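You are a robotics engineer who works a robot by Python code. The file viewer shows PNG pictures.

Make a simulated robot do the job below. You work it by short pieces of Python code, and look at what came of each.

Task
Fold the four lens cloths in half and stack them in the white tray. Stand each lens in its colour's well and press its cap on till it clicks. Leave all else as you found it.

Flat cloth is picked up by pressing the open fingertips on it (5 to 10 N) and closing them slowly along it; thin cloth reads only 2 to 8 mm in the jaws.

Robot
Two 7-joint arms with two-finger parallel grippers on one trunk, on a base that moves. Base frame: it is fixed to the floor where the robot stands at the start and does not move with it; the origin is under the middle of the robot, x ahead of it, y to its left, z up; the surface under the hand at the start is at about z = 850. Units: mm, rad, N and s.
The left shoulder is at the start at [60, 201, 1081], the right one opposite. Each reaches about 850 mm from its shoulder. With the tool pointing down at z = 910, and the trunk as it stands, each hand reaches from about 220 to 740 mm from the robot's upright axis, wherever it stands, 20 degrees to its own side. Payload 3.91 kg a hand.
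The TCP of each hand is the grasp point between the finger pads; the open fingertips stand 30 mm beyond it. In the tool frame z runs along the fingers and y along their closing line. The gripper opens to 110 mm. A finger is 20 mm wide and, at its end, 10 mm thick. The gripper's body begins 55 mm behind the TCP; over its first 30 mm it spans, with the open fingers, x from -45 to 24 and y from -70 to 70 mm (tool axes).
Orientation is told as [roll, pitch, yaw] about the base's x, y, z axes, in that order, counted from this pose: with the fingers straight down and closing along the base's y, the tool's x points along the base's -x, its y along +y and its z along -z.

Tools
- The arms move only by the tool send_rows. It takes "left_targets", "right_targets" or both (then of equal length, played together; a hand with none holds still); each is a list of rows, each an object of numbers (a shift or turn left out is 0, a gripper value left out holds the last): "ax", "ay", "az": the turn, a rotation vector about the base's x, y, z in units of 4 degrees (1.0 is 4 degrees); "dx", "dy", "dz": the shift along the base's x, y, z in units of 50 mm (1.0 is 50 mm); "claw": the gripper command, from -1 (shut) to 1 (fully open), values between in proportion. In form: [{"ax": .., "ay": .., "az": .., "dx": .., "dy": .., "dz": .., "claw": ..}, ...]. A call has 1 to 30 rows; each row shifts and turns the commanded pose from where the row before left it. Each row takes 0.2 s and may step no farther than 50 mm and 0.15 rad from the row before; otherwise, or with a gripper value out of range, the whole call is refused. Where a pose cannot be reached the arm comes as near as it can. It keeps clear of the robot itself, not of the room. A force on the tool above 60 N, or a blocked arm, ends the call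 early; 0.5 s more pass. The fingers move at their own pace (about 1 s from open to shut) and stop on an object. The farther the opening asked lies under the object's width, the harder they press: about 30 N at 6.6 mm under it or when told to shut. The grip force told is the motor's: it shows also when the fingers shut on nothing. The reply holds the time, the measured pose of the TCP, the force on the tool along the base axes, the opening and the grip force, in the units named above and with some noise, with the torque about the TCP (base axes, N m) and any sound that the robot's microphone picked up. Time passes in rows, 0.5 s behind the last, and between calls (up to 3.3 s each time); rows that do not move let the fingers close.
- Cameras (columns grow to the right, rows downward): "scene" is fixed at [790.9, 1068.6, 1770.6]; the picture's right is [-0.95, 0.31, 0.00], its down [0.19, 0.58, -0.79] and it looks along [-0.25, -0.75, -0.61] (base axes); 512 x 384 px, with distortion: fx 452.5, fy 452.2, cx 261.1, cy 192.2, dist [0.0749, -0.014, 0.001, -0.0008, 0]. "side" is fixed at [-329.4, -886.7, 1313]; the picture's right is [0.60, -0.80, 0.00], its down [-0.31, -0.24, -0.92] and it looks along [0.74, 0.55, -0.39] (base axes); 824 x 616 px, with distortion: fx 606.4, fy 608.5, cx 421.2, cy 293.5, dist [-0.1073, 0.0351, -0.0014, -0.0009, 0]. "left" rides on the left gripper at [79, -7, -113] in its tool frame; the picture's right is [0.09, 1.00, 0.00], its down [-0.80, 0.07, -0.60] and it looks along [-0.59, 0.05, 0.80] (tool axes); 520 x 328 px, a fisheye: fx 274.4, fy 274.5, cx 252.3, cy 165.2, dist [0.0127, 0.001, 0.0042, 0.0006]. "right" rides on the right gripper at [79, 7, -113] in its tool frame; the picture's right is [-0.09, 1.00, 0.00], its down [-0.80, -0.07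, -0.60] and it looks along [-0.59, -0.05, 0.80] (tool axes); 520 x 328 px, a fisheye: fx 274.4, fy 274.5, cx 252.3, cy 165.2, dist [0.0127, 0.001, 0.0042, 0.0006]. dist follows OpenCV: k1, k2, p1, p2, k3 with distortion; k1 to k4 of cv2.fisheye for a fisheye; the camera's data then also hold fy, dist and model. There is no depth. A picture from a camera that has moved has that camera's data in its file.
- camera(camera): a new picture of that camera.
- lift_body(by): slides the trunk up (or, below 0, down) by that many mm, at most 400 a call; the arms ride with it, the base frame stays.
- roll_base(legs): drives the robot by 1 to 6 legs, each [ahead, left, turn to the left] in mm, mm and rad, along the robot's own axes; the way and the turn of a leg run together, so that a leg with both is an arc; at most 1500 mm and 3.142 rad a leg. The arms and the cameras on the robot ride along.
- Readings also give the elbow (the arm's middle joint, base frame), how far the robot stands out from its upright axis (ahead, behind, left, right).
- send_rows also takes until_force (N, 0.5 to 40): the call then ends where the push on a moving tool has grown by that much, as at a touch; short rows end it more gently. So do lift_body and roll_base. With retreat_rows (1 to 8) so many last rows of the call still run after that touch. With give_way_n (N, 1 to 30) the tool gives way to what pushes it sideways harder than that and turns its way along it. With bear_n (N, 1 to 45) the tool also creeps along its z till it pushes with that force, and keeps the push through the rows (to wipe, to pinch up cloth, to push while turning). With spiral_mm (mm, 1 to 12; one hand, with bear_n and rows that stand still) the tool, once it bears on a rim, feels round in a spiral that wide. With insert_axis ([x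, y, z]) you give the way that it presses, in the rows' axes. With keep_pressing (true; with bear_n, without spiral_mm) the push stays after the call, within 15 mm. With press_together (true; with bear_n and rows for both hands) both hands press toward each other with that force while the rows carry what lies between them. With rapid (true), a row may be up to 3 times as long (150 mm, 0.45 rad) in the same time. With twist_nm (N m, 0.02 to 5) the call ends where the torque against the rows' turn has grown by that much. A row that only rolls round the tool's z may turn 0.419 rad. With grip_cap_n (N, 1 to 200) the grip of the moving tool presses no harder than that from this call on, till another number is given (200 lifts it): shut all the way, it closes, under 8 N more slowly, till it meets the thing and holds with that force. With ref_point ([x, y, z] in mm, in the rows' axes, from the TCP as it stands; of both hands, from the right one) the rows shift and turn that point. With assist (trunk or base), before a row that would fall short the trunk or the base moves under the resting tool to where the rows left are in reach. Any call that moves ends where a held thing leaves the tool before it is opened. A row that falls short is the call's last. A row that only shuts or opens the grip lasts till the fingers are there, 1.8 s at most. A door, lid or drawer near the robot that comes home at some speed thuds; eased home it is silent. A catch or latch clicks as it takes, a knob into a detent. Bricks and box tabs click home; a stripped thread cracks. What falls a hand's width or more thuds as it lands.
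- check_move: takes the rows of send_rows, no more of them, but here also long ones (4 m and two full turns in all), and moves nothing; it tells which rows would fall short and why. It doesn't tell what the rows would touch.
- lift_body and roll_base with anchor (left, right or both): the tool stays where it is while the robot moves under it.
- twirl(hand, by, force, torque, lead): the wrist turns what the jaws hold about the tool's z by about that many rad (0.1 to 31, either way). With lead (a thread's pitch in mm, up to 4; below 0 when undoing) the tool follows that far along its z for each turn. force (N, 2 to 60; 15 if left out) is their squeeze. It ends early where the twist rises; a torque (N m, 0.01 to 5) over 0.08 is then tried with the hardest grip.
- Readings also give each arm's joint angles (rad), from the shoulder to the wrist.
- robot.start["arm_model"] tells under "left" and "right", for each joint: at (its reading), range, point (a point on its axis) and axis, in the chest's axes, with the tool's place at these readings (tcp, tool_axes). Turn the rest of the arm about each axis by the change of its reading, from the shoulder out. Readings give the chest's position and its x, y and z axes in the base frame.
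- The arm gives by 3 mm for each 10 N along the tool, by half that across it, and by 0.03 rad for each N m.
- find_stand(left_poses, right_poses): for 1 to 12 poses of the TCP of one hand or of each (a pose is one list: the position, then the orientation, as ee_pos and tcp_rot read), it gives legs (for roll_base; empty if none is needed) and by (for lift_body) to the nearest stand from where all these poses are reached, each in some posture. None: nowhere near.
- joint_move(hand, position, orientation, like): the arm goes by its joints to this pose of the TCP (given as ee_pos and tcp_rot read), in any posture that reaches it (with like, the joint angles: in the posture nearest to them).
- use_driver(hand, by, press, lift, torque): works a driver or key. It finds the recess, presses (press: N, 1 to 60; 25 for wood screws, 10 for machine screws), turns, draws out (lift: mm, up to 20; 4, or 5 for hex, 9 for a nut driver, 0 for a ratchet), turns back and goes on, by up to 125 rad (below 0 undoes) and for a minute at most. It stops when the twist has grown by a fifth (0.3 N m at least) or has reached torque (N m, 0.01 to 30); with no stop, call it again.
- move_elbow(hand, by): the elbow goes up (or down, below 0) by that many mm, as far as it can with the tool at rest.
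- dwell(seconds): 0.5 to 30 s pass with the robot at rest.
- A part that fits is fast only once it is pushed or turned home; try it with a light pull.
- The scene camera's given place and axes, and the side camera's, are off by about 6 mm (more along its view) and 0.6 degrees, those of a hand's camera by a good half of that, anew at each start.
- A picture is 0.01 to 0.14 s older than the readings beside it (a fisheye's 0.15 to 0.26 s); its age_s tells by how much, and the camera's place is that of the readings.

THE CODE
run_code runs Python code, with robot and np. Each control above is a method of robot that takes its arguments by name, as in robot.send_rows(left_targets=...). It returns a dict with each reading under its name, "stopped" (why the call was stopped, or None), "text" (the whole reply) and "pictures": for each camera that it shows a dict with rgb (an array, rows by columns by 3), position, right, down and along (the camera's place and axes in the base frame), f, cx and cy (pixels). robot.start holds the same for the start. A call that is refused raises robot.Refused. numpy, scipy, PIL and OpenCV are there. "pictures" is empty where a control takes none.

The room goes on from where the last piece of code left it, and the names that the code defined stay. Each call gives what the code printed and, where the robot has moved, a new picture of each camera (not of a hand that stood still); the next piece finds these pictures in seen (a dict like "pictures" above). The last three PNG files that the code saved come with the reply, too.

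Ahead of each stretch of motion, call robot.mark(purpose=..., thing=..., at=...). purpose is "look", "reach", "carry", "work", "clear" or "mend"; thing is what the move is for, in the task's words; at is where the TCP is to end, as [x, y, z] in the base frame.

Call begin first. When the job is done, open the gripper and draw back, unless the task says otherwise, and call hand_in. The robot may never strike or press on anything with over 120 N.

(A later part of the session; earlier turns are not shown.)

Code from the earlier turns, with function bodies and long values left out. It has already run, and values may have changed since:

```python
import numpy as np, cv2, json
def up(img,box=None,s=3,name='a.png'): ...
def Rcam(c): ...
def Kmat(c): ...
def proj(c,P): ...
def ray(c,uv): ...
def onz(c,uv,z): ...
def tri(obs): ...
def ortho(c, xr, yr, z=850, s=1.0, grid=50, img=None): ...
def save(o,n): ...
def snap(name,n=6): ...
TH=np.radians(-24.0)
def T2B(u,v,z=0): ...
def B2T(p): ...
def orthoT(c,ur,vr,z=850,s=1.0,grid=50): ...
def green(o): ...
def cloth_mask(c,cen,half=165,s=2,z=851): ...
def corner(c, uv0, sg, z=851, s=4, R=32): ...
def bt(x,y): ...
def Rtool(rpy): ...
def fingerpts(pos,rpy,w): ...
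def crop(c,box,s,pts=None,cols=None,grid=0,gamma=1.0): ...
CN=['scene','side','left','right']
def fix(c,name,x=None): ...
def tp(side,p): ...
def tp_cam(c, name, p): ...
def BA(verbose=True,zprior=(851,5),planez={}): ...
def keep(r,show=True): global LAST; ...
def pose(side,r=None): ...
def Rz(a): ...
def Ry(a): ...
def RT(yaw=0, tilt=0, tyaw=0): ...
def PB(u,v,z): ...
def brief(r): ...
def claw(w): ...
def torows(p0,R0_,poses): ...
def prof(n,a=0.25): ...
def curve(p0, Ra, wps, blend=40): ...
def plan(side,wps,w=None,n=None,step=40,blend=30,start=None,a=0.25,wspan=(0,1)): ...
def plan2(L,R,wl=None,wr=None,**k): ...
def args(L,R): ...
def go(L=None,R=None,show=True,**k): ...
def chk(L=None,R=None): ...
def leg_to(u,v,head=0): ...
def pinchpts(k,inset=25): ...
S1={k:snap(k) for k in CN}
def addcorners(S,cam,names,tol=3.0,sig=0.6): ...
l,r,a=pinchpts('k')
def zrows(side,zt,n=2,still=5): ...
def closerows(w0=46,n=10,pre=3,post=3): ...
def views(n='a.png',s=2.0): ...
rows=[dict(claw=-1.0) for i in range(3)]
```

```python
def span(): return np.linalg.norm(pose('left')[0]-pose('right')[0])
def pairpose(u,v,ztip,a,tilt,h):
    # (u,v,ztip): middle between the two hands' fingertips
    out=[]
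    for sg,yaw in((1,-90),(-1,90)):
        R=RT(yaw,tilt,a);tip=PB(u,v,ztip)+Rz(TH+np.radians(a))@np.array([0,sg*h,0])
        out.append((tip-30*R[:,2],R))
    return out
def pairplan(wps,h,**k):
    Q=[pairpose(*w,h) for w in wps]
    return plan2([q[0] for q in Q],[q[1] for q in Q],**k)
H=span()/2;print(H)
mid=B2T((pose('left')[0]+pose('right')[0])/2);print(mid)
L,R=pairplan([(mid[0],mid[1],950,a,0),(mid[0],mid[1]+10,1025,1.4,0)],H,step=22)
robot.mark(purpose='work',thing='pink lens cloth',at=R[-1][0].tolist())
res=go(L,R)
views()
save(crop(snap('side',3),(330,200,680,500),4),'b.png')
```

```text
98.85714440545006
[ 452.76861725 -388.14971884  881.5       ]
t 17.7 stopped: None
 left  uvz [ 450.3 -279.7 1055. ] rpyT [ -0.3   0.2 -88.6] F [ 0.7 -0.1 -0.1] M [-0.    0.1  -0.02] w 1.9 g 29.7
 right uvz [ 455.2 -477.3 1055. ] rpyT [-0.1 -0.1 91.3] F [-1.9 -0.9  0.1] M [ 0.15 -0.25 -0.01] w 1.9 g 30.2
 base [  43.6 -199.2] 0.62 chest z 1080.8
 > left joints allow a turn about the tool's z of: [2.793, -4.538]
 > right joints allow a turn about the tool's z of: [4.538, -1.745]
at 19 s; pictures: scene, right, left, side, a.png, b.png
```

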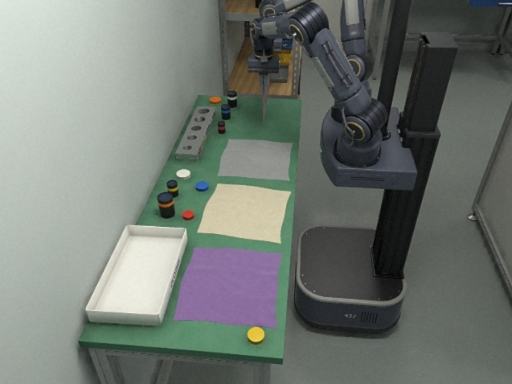

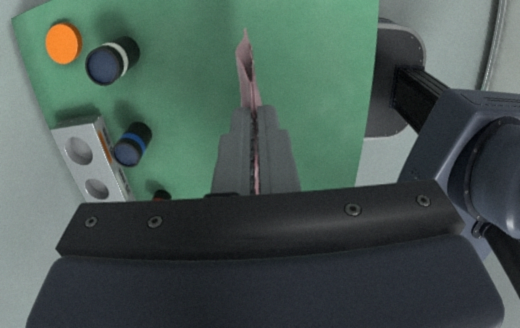

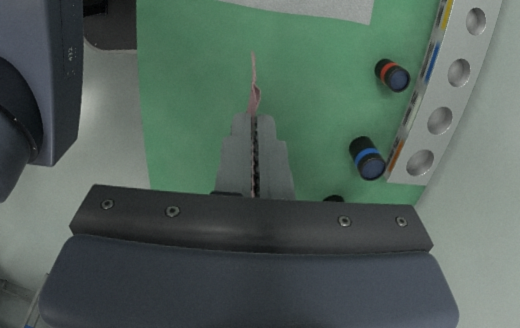

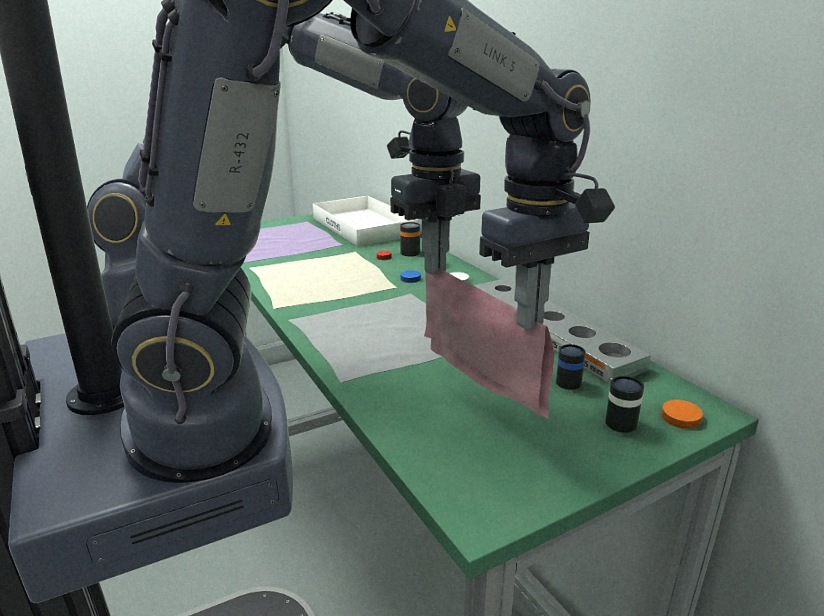

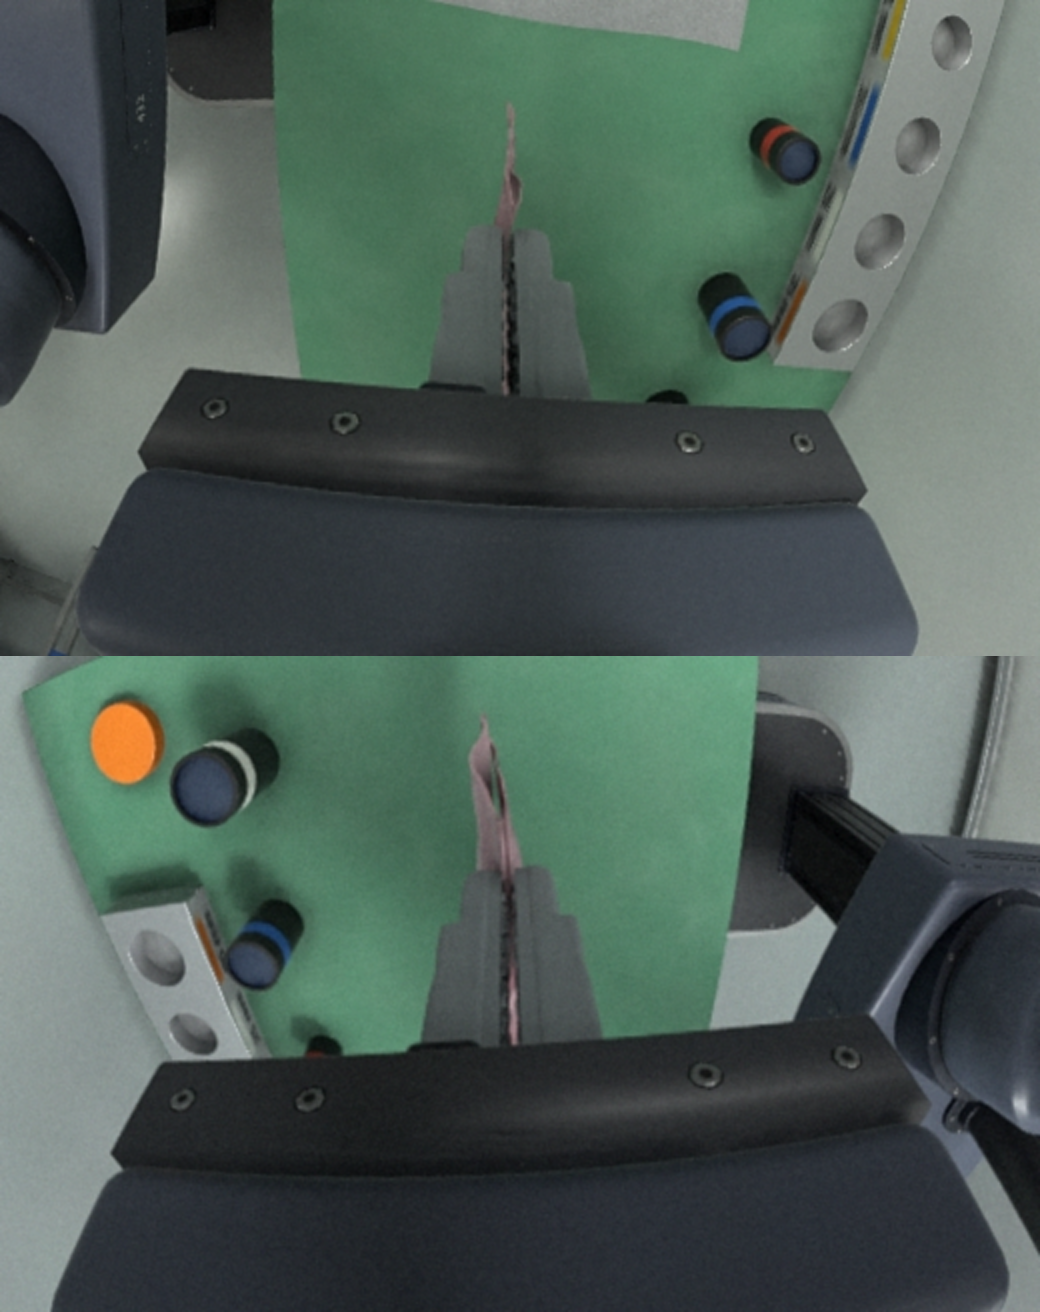

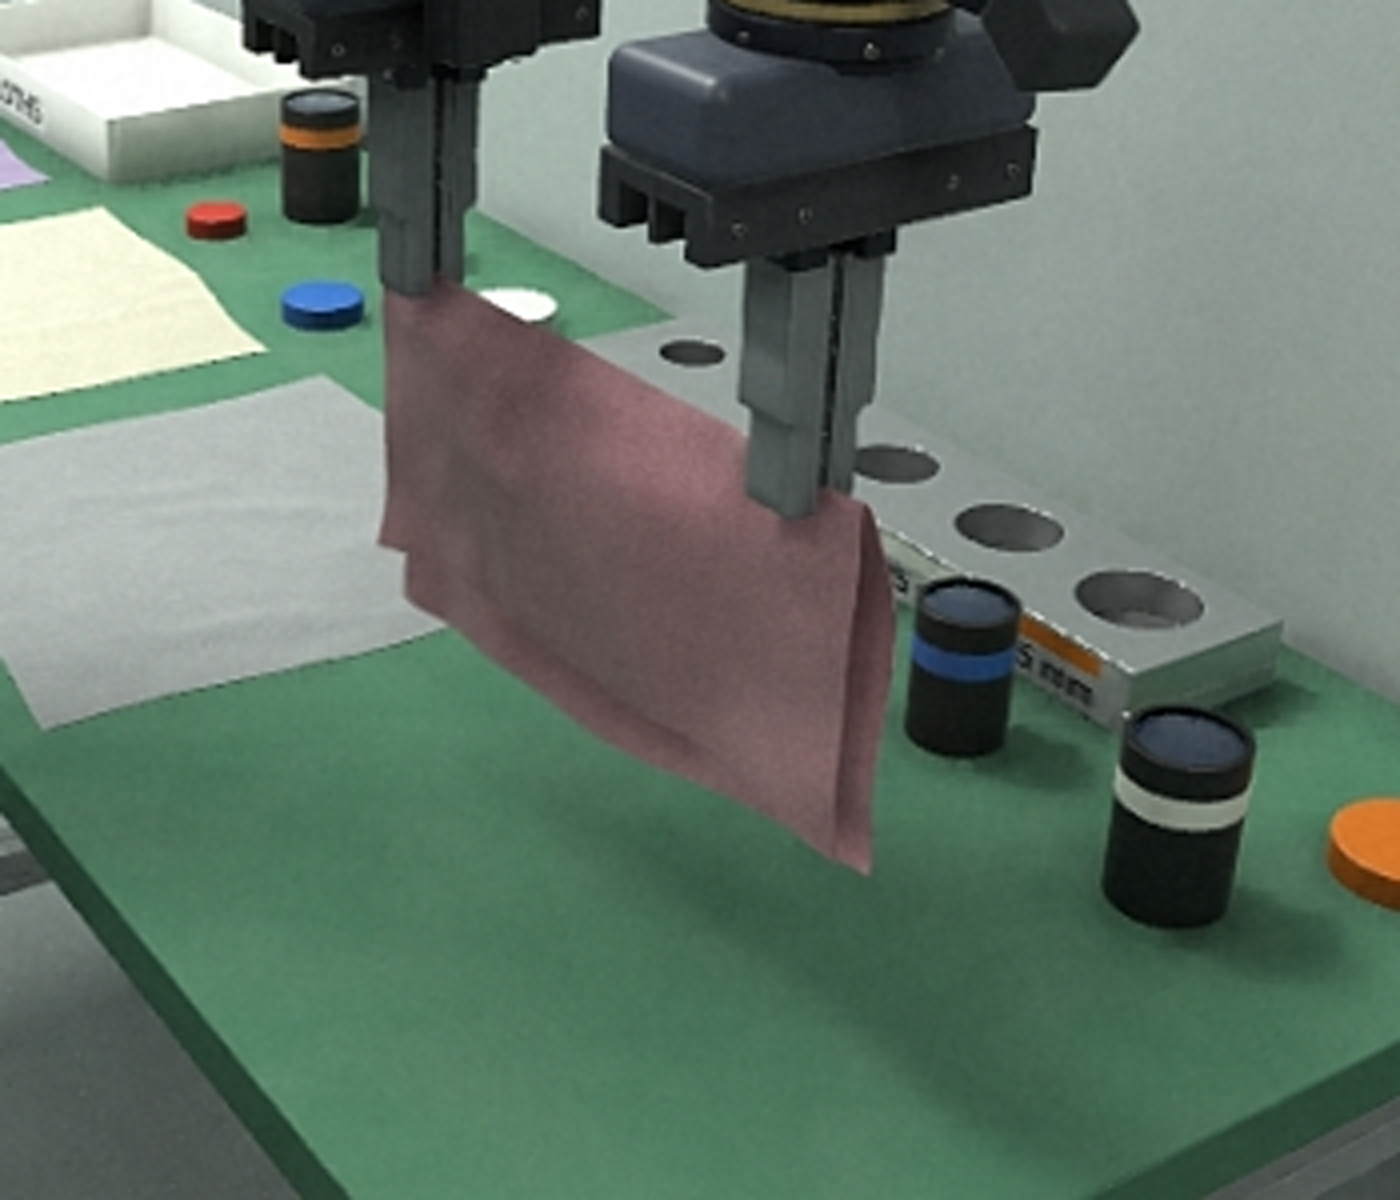

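```python
S3={k:snap(k) for k in CN}
def planeview(c,cen,a,half=160,zr=(860,1060),s=4):
    vs=np.arange(half,-half,-1/s);zs=np.arange(zr[1],zr[0],-1/s);V,Z=np.meshgrid(vs,zs)
    d=Rz(TH+np.radians(a))@np.array([0,1,0]);P=np.c_[cen[0]+d[0]*V.ravel(),cen[1]+d[1]*V.ravel(),Z.ravel()]
    uv=proj(c,P).astype(np.float32);o=np.ascontiguousarray(cv2.remap(c['rgb'],uv[:,0].reshape(V.shape),uv[:,1].reshape(V.shape),cv2.INTER_CUBIC))
    o=(255*(o/255.)**0.8).astype(np.uint8)
    for zz in range(zr[0],zr[1],10):
        q=int((zr[1]-zz)*s);cv2.line(o,(0,q),(12,q),(255,255,0),1);cv2.line(o,(o.shape[1]-12,q),(o.shape[1],q),(255,255,0),1)
        if zz%20==0: cv2.putText(o,str(zz),(14,q+4),0,0.45,(255,255,0),1)
    for vv in range(-half,half,20):
        q=int((half-vv)*s);cv2.line(o,(q,0),(q,10),(255,255,0),1);cv2.putText(o,str(vv),(q-10,24),0,0.45,(255,255,0),1)
    return o
cen=(pose('left')[0]+pose('right')[0])/2
save(planeview(fix(S3['side'],'side'),cen,1.4),'a.png')
```

```text
at 19 s; pictures: a.png
```

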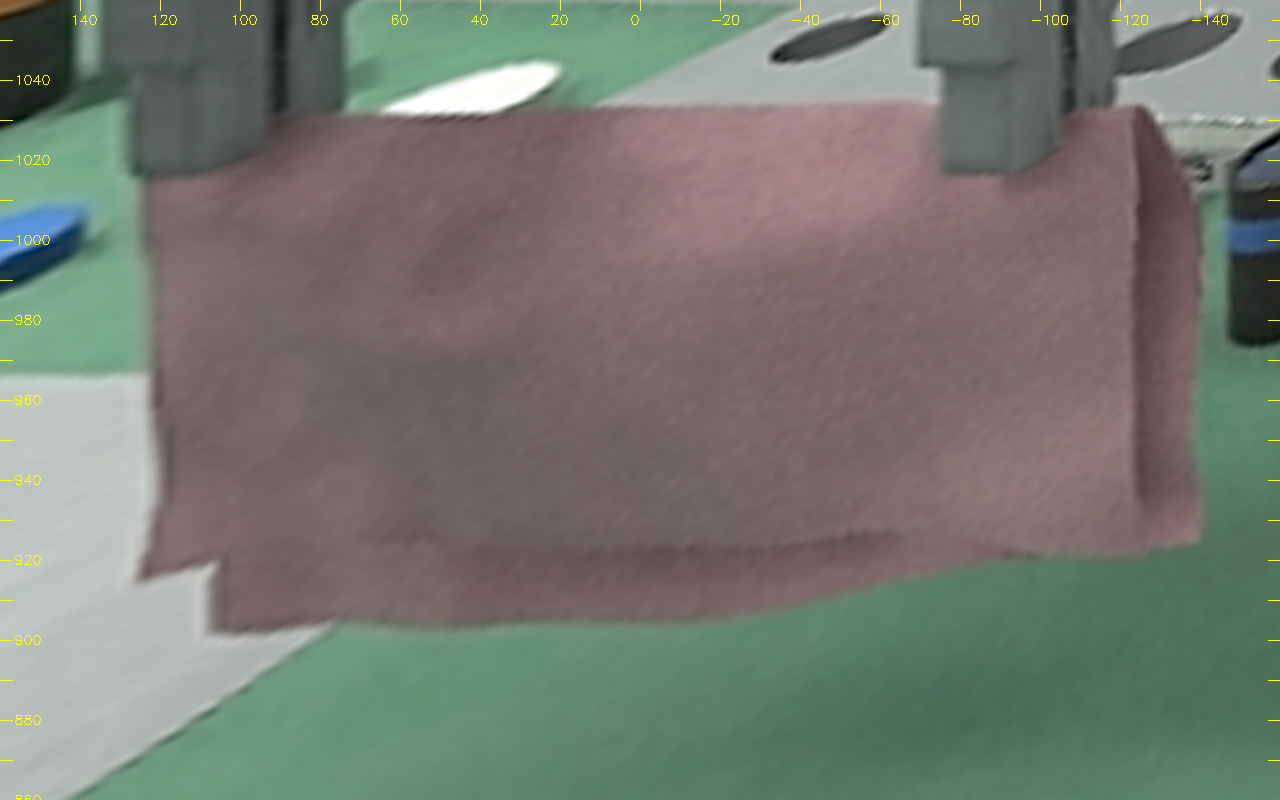

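```python
c=fix(S1['right'],'right')
print('wall foot',B2T(onz(c,[(135,99),(200,95),(260,91)],0)).round(0))
save(crop(c,(100,40,300,140),6,grid=10),'a.png')
robot.mark(purpose='carry',thing='pink lens cloth',at=pairpose(642,506,872,1.4,15,H)[1][0].tolist())
res=keep(robot.roll_base(legs=[leg_to(48,400)]))
```

```text
wall foot [[  795. -1213.     0.]
 [  818.  -881.     0.]
 [  825.  -599.     0.]]
t 22.7 stopped: None
 left  uvz [ 454.4  314.3 1054.6] rpyT [ -0.3   0.3 -89.8] F [ 0.6 -0.1  0.1] M [-0.01  0.08 -0.01] w 1.9 g 29.4
 right uvz [ 455.   116.7 1054.7] rpyT [-0.1 -0.1 90. ] F [-2.2 -1.1  0.3] M [ 0.14 -0.29 -0.01] w 1.9 g 30.0
 base [ 50.9 402.6] -0.35 chest z 1080.8
at 23 s; pictures: scene, right, left, side, a.png
```

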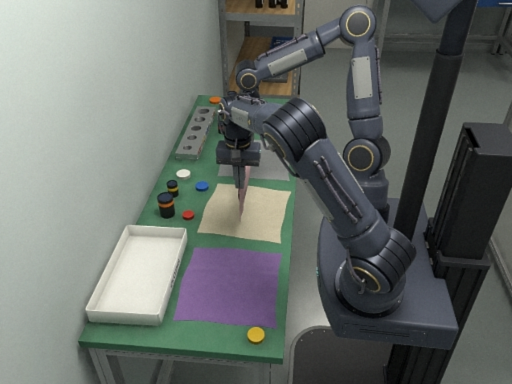

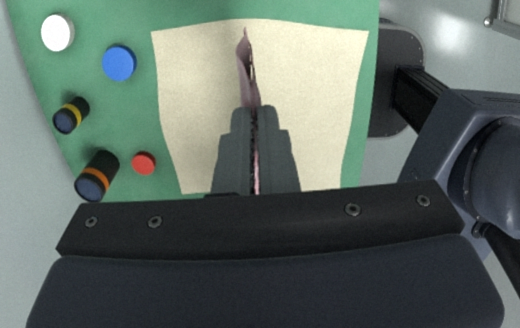

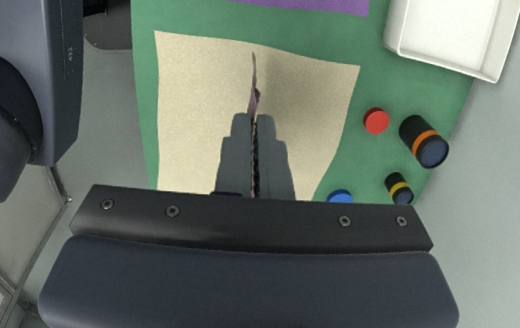

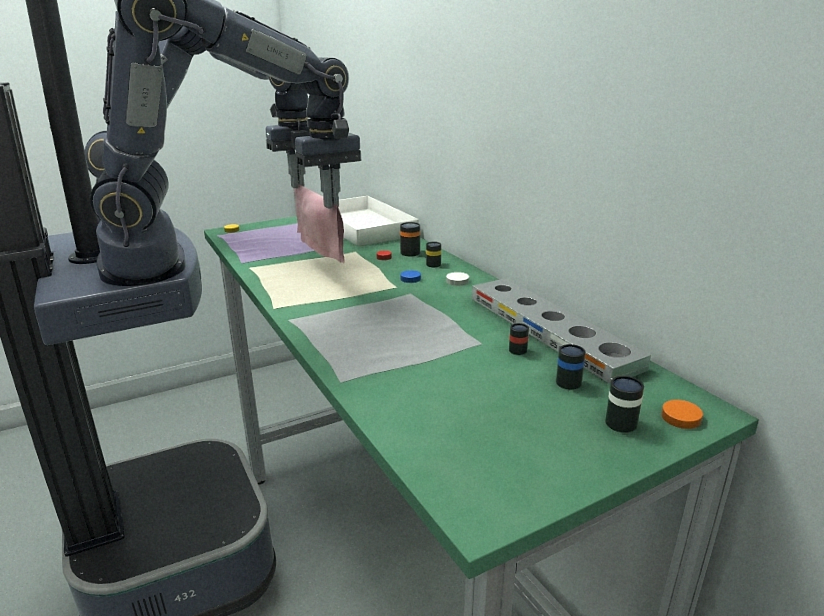

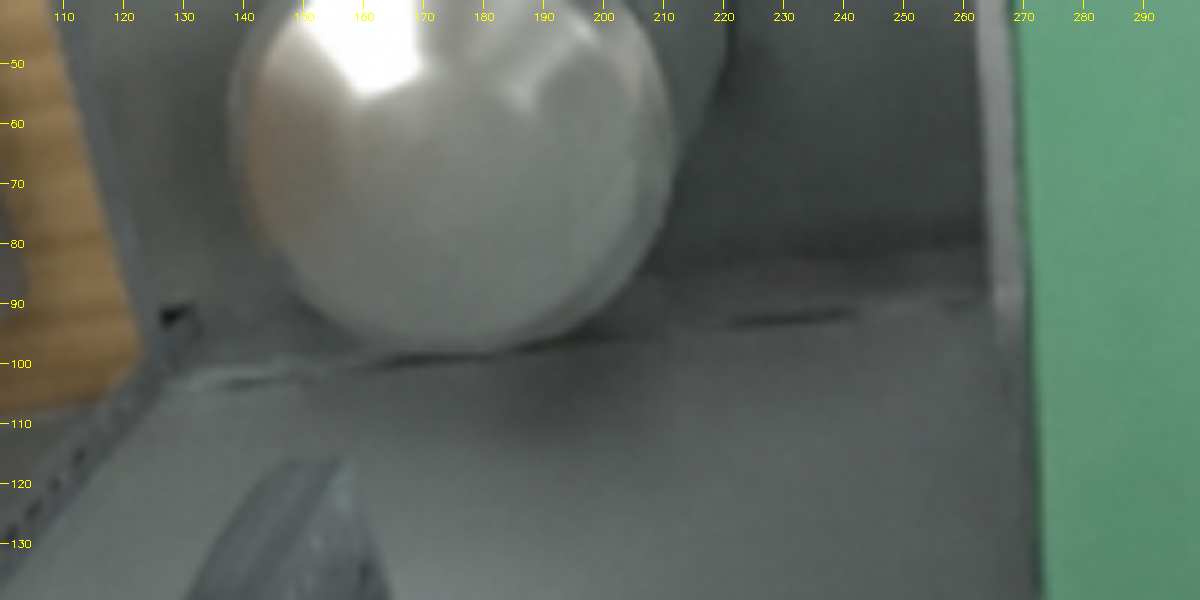

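```python
print('skirting foot',B2T(onz(c,[(215,82.5),(235,81),(260,79)],0)).round(0),'top',B2T(onz(c,[(145,102.3),(175,99.3),(232,92.5)],100)).round(0))
S4={k:snap(k) for k in ('left','right')}
addcorners(S4['left'],'left',['cFL','cNL','pFR'],4,0.8);addcorners(S4['right'],'right',['cFR','cNR'],4,0.8)
z,r_=BA(zprior=(850.7,0.5))
cl=fix(S4['left'],'left')
print('tray corners',B2T(onz(cl,[(397,50),(498,82)],894)).round(1))
save(orthoT(cl,(560,830),(300,560),894,3,25),'a.png')
m=B2T((pose('left')[0]+pose('right')[0])/2)
L,R=pairplan([(520,420,1045,1.4,8),(650,506,1045,1.4,22),(752,506,1020,1.4,30),(755,506,990,1.4,30)],H,step=32)
print(len(L));chk(L,R)
```

```text
skirting foot [[ 764. -802.    0.]
 [ 766. -710.    0.]
 [ 766. -596.    0.]] top [[  782. -1118.   100.]
 [  787.  -973.   100.]
 [  783.  -719.   100.]]
left cFL [-1.1  1.7] True
left cNL [-1.7  1.2] True
left pFR [51.5 36.9] False
right cFR [-1.4  2.6] True
right cNR [-1.9  1. ] True
scene [0.11 0.26 0.18] [-2.3  0.3  6.8]
side [-0.28 -0.02 -0.41] [-2.5 -2.4 -4.1]
left [-0.08 -0.37 -0.02] [-1.7  0.7 -2.1]
right [ 0.12 -0.18 -0.31] [-2.7  3.6  9.1]
z 850.5382976134619 rms 0.5314220914041823
tray corners [[605.5 361.  894. ]
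 [782.1 363.1 894. ]]
20
every row is in reach
at 23 s; pictures: scene, side, a.png
```

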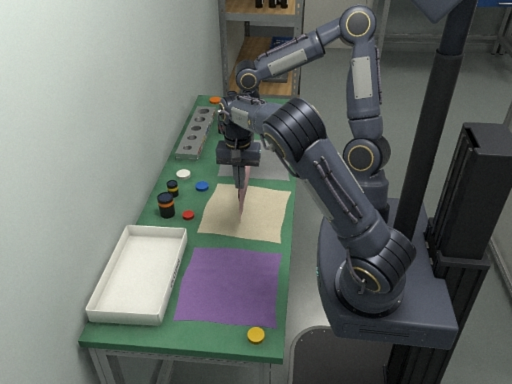

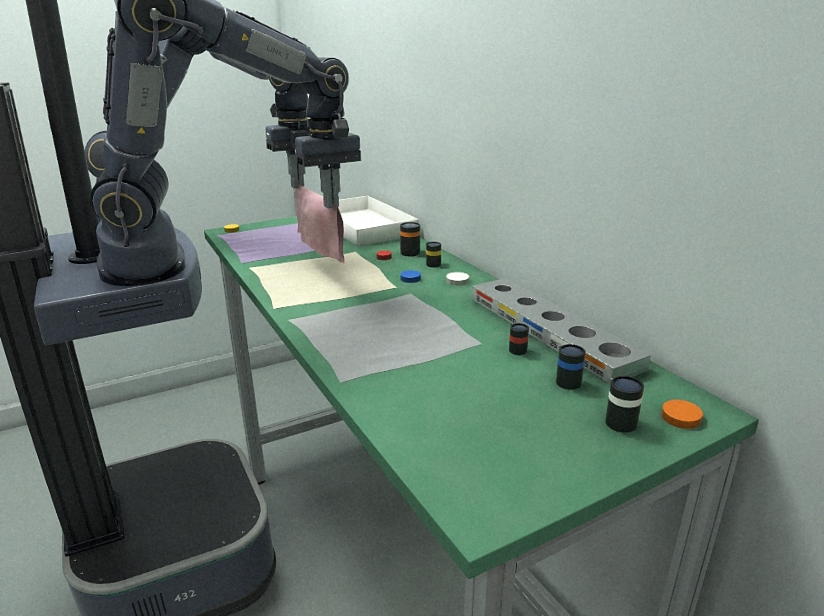

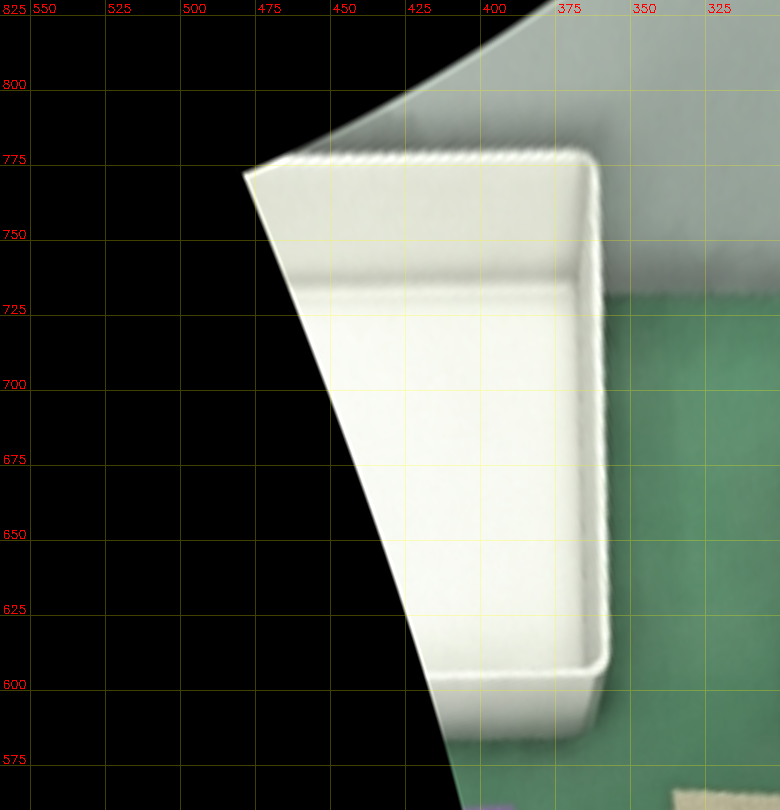

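```python
L,R=pairplan([(520,420,1045,1.4,8),(650,509,1045,1.4,23),(742,509,1020,1.4,30),(747,509,988,1.4,30)],H,step=30)
res=go(L,R)
views()
save(np.hstack([crop(snap('scene',3),(70,170,220,340),5),crop(snap('side',3),(300,120,450,290),5)]),'b.png')
```

```text
t 28.1 stopped: None
 left  uvz [ 729.   608.3 1013.6] rpyT [ 29.8   0.2 -88.7] F [ 0.7 -0.3 -0.2] M [0.   0.09 0.03] w 1.9 g 30.4
 right uvz [ 733.7  410.3 1013.7] rpyT [-30.   -0.1  91.3] F [-1.6 -0.4  0.5] M [ 0.06 -0.13  0.03] w 1.9 g 30.2
 base [ 51.  402.5] -0.35 chest z 1081.6
 > left joints allow a turn about the tool's z of: [2.094, -5.061]
 > right joints allow a turn about the tool's z of: [4.538, -2.269]
at 28 s; pictures: scene, right, left, side, a.png, b.png
```

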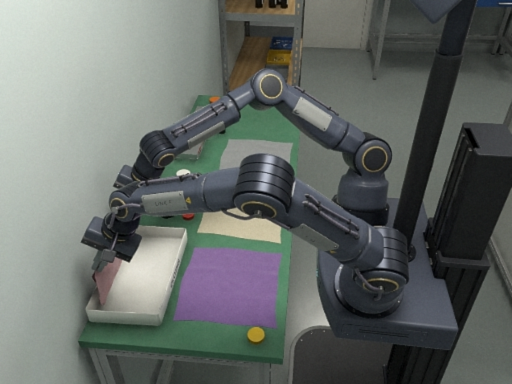

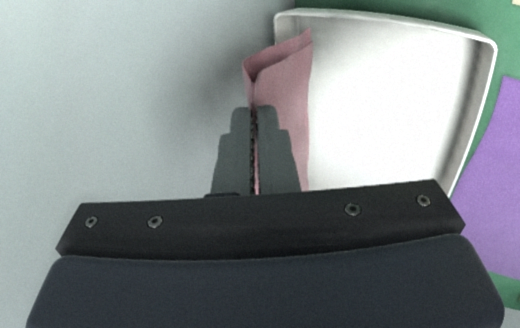

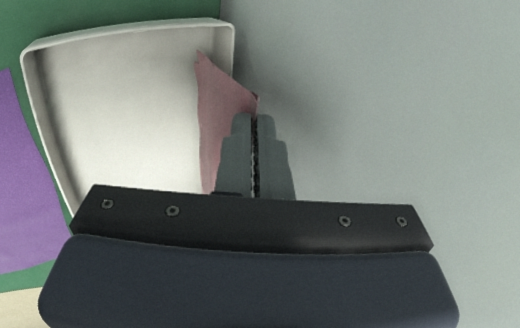

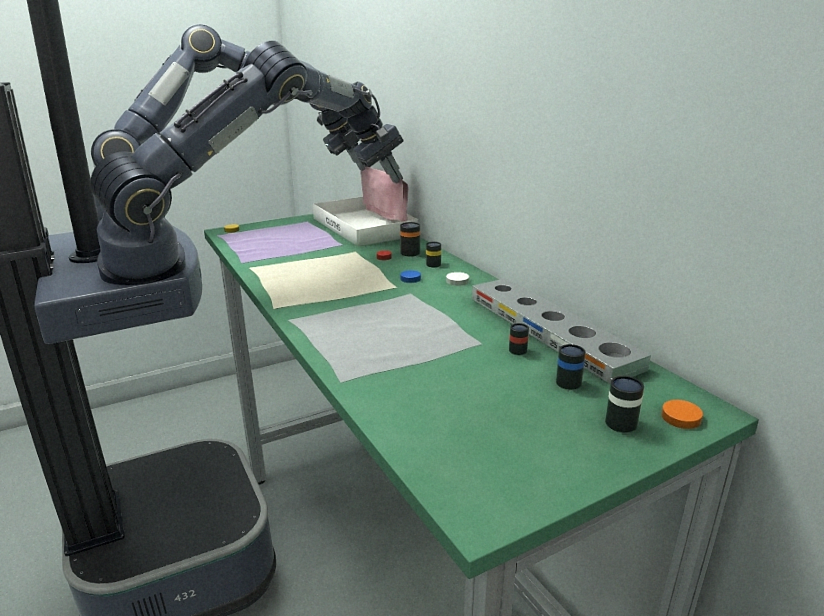

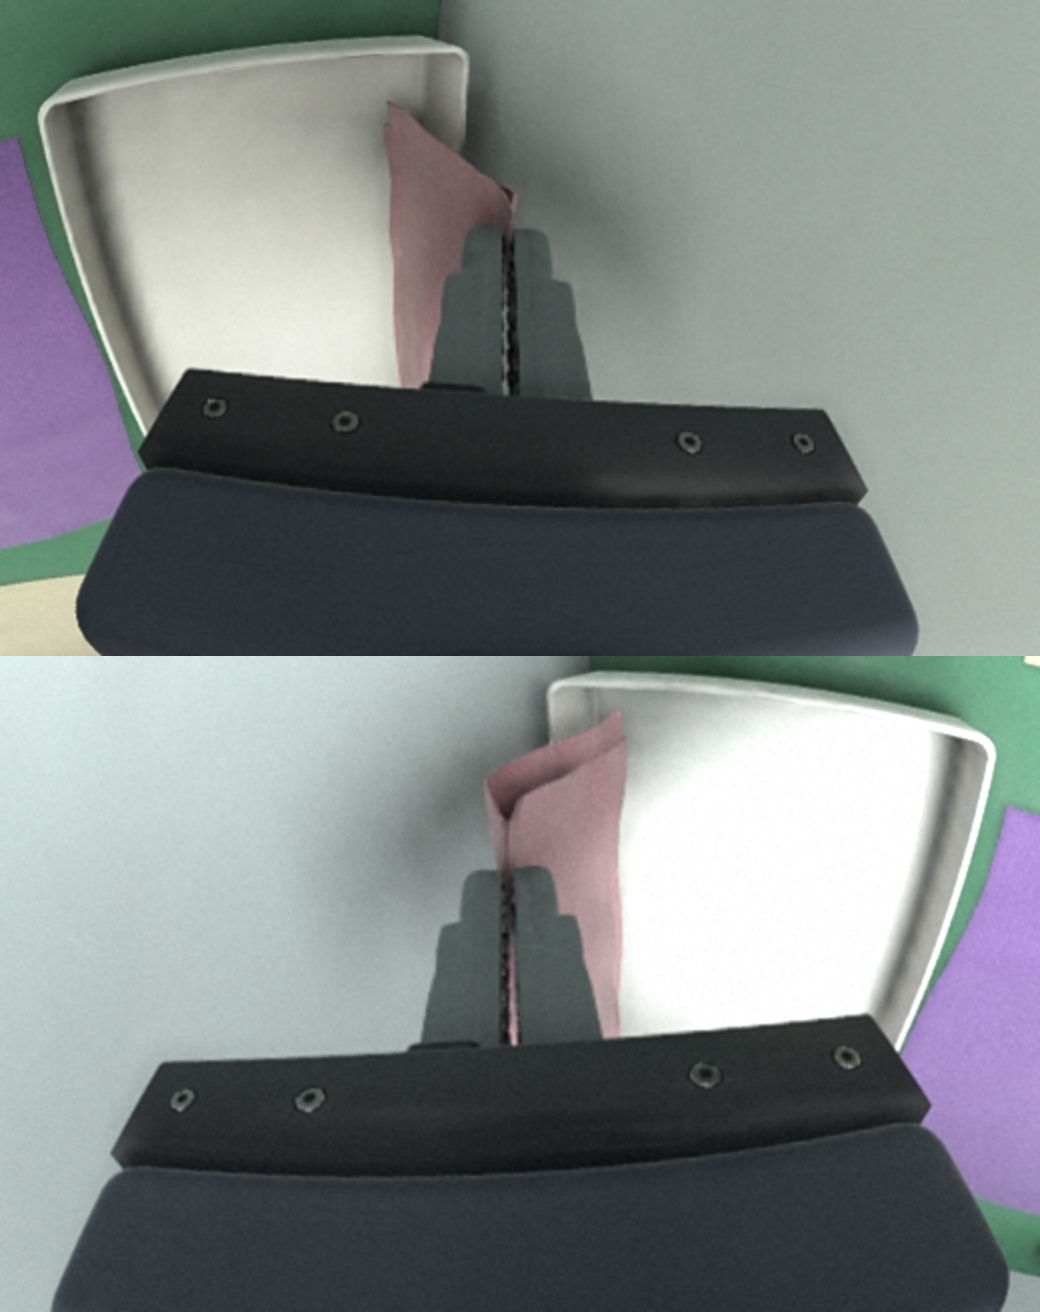

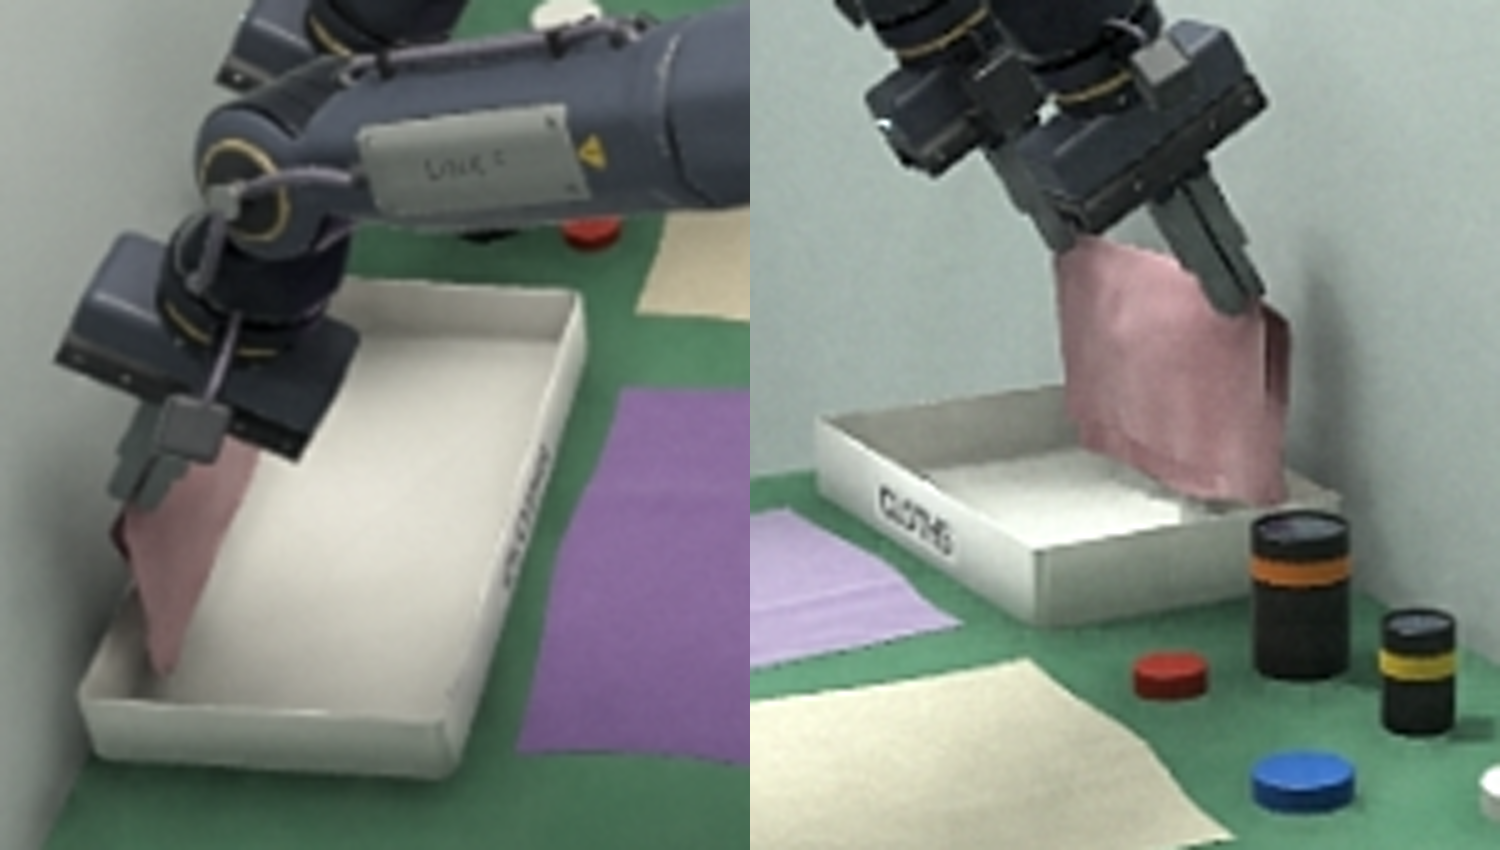

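```python
S5={k:snap(k,3) for k in ('left','right')}
save(np.hstack([orthoT(fix(S5['left'],'left'),(580,800),(510,690),894,3,25),orthoT(fix(S5['right'],'right'),(580,800),(330,510),894,3,25)]),'c.png')
L,R=pairplan([(741,509,964,1.4,30),(712,509,935,1.4,28),(675,509,900,1.4,23),(644,509,874,1.4,16)],H,n=16,blend=12)
res=go(L,R)
views()
save(np.hstack([crop(snap('scene',3),(70,170,220,340),5),crop(snap('side',3),(300,120,450,290),5)]),'b.png')
```

```text
t 32.1 stopped: None
 left  uvz [633.7 606.9 902.6] rpyT [ 16.1  -0.1 -88.7] F [ 0.9 -0.3  0.1] M [0.03 0.1  0.01] w 1.9 g 30.5
 right uvz [638.  410.2 903.5] rpyT [-15.9   0.4  91.4] F [-1.6 -0.7  0.2] M [ 0.11 -0.22  0.04] w 1.9 g 29.3
 base [ 51.  402.5] -0.35 chest z 1080.5
 > left joints allow a turn about the tool's z of: [2.269, -5.236]
 > right joints allow a turn about the tool's z of: [4.712, -2.443]
at 32 s; pictures: scene, right, left, side, c.png, a.png, b.png
```

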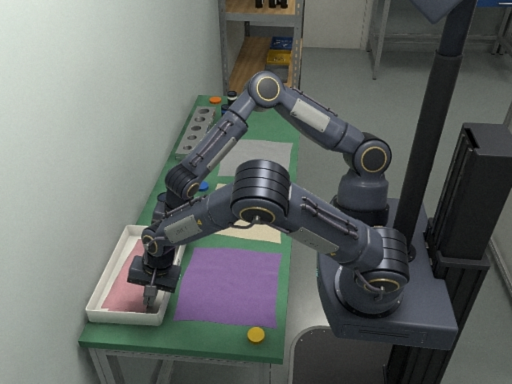

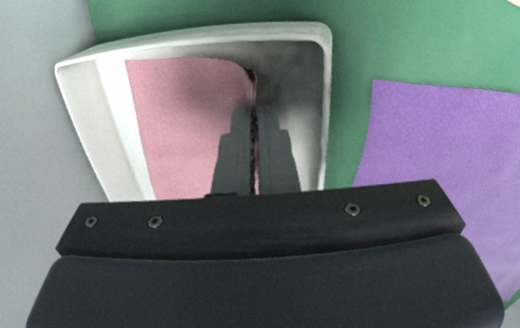

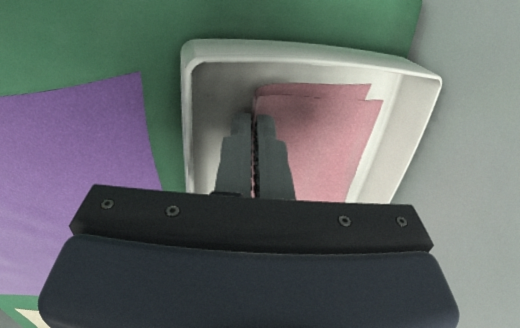

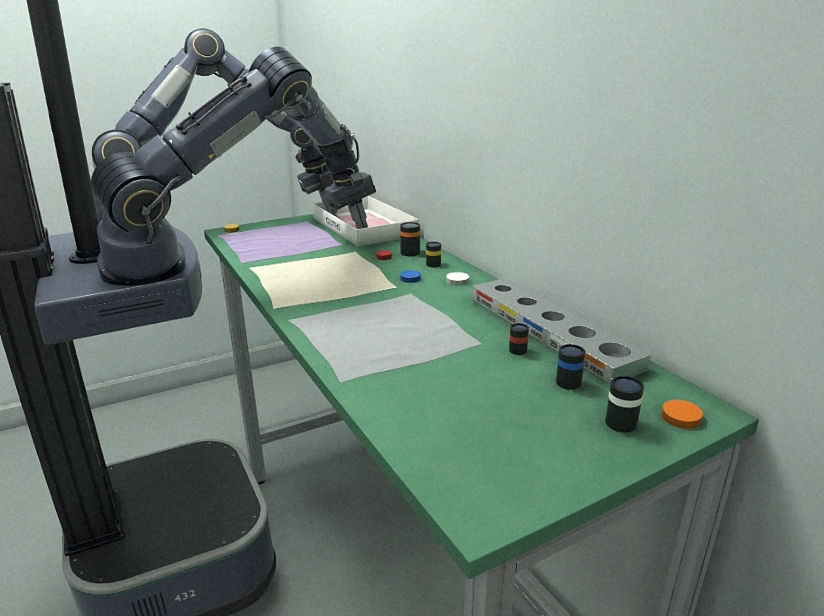

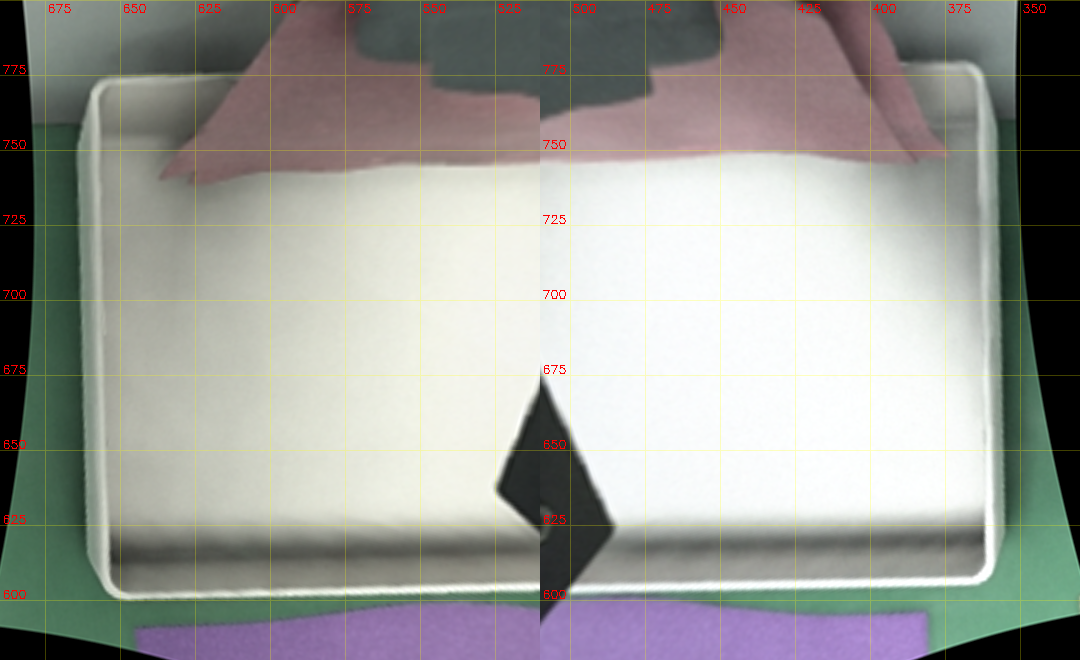

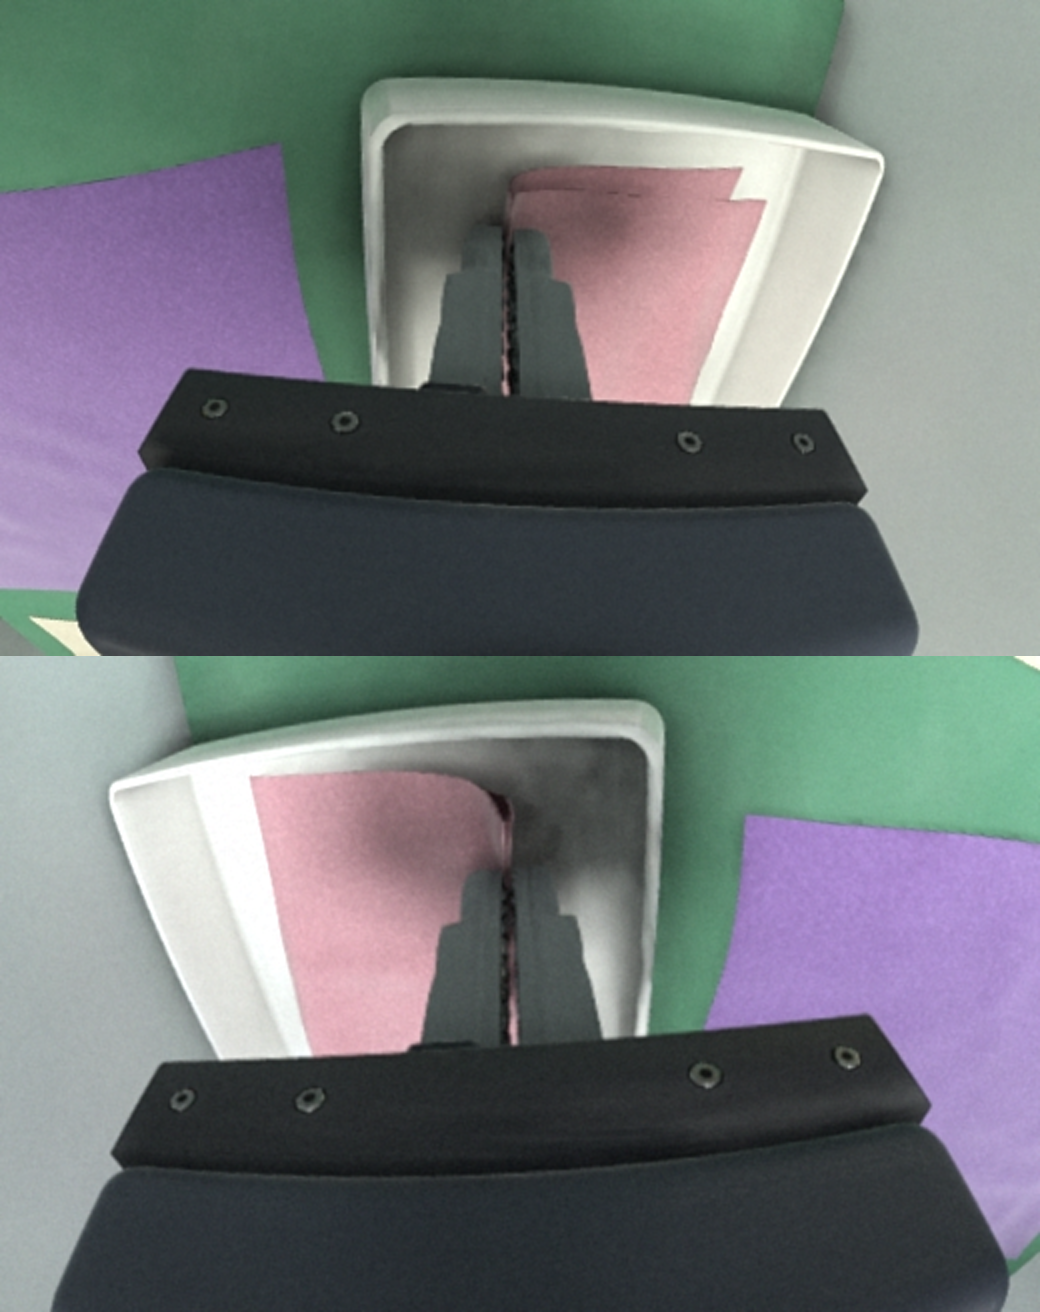

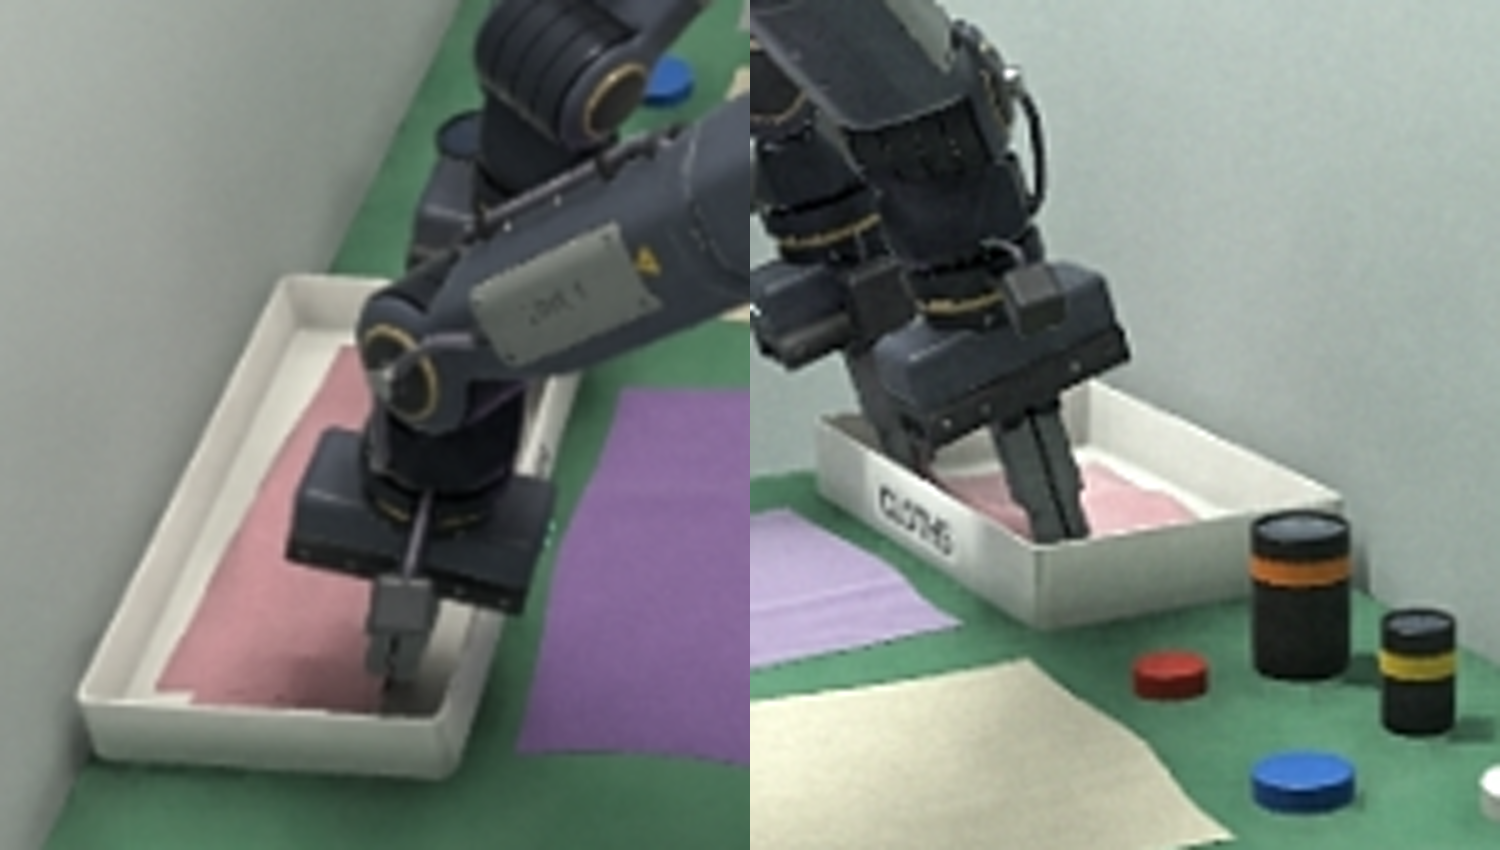

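```python
def hold(P,n,w=None):
    p,R,_=P[-1];return P+[[p,R,w if i==0 else None] for i in range(n)]
def cont(L,R,wps,h,**k):
    Q=[pairpose(*w,h) for w in wps];n=k.pop('n')
    return L+plan('left',[q[0] for q in Q],None,n,start=tuple(L[-1][:2]),**k),R+plan('right',[q[1] for q in Q],None,n,start=tuple(R[-1][:2]),**k)
L,R=pairplan([(638,509,866,1.4,12)],H,n=3)
L,R=hold(L,4,14),hold(R,4,14)
res=go(L,R,show=False)
L,R=pairplan([(636,509,900,1.4,10),(625,509,950,1.4,5)],H,n=7)
robot.mark(purpose='clear',thing='pink lens cloth',at=R[-1][0].tolist())
res=go(L,R)
views()
def trayview(n='c.png',z=856):
    S={k:snap(k,3) for k in('left','right','scene')}
    save(np.hstack([orthoT(fix(S['left'],'left'),(580,800),(510,680),z,2.5,25),orthoT(fix(S['right'],'right'),(580,800),(340,510),z,2.5,25),orthoT(fix(S['scene'],'scene'),(580,800),(340,680),z,2.5,25)]),n)
trayview()
```

```text
t 35.8 stopped: None
 left  uvz [619.9 607.3 980.2] rpyT [  5.   -0.2 -88.6] F [ 0.6 -0.3  0.1] M [0.03 0.09 0.01] w 13.8 g 0.2
 right uvz [624.8 409.6 979.3] rpyT [-5.  -0.3 91.5] F [-2.1 -0.8  0.2] M [ 0.11 -0.29  0.01] w 14.0 g 0.1
 base [ 51.  402.5] -0.35 chest z 1080.5
 > left joints allow a turn about the tool's z of: [2.094, -5.061]
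 > right joints allow a turn about the tool's z of: [4.538, -2.269]
at 36 s; pictures: scene, right, left, side, a.png, c.png
```

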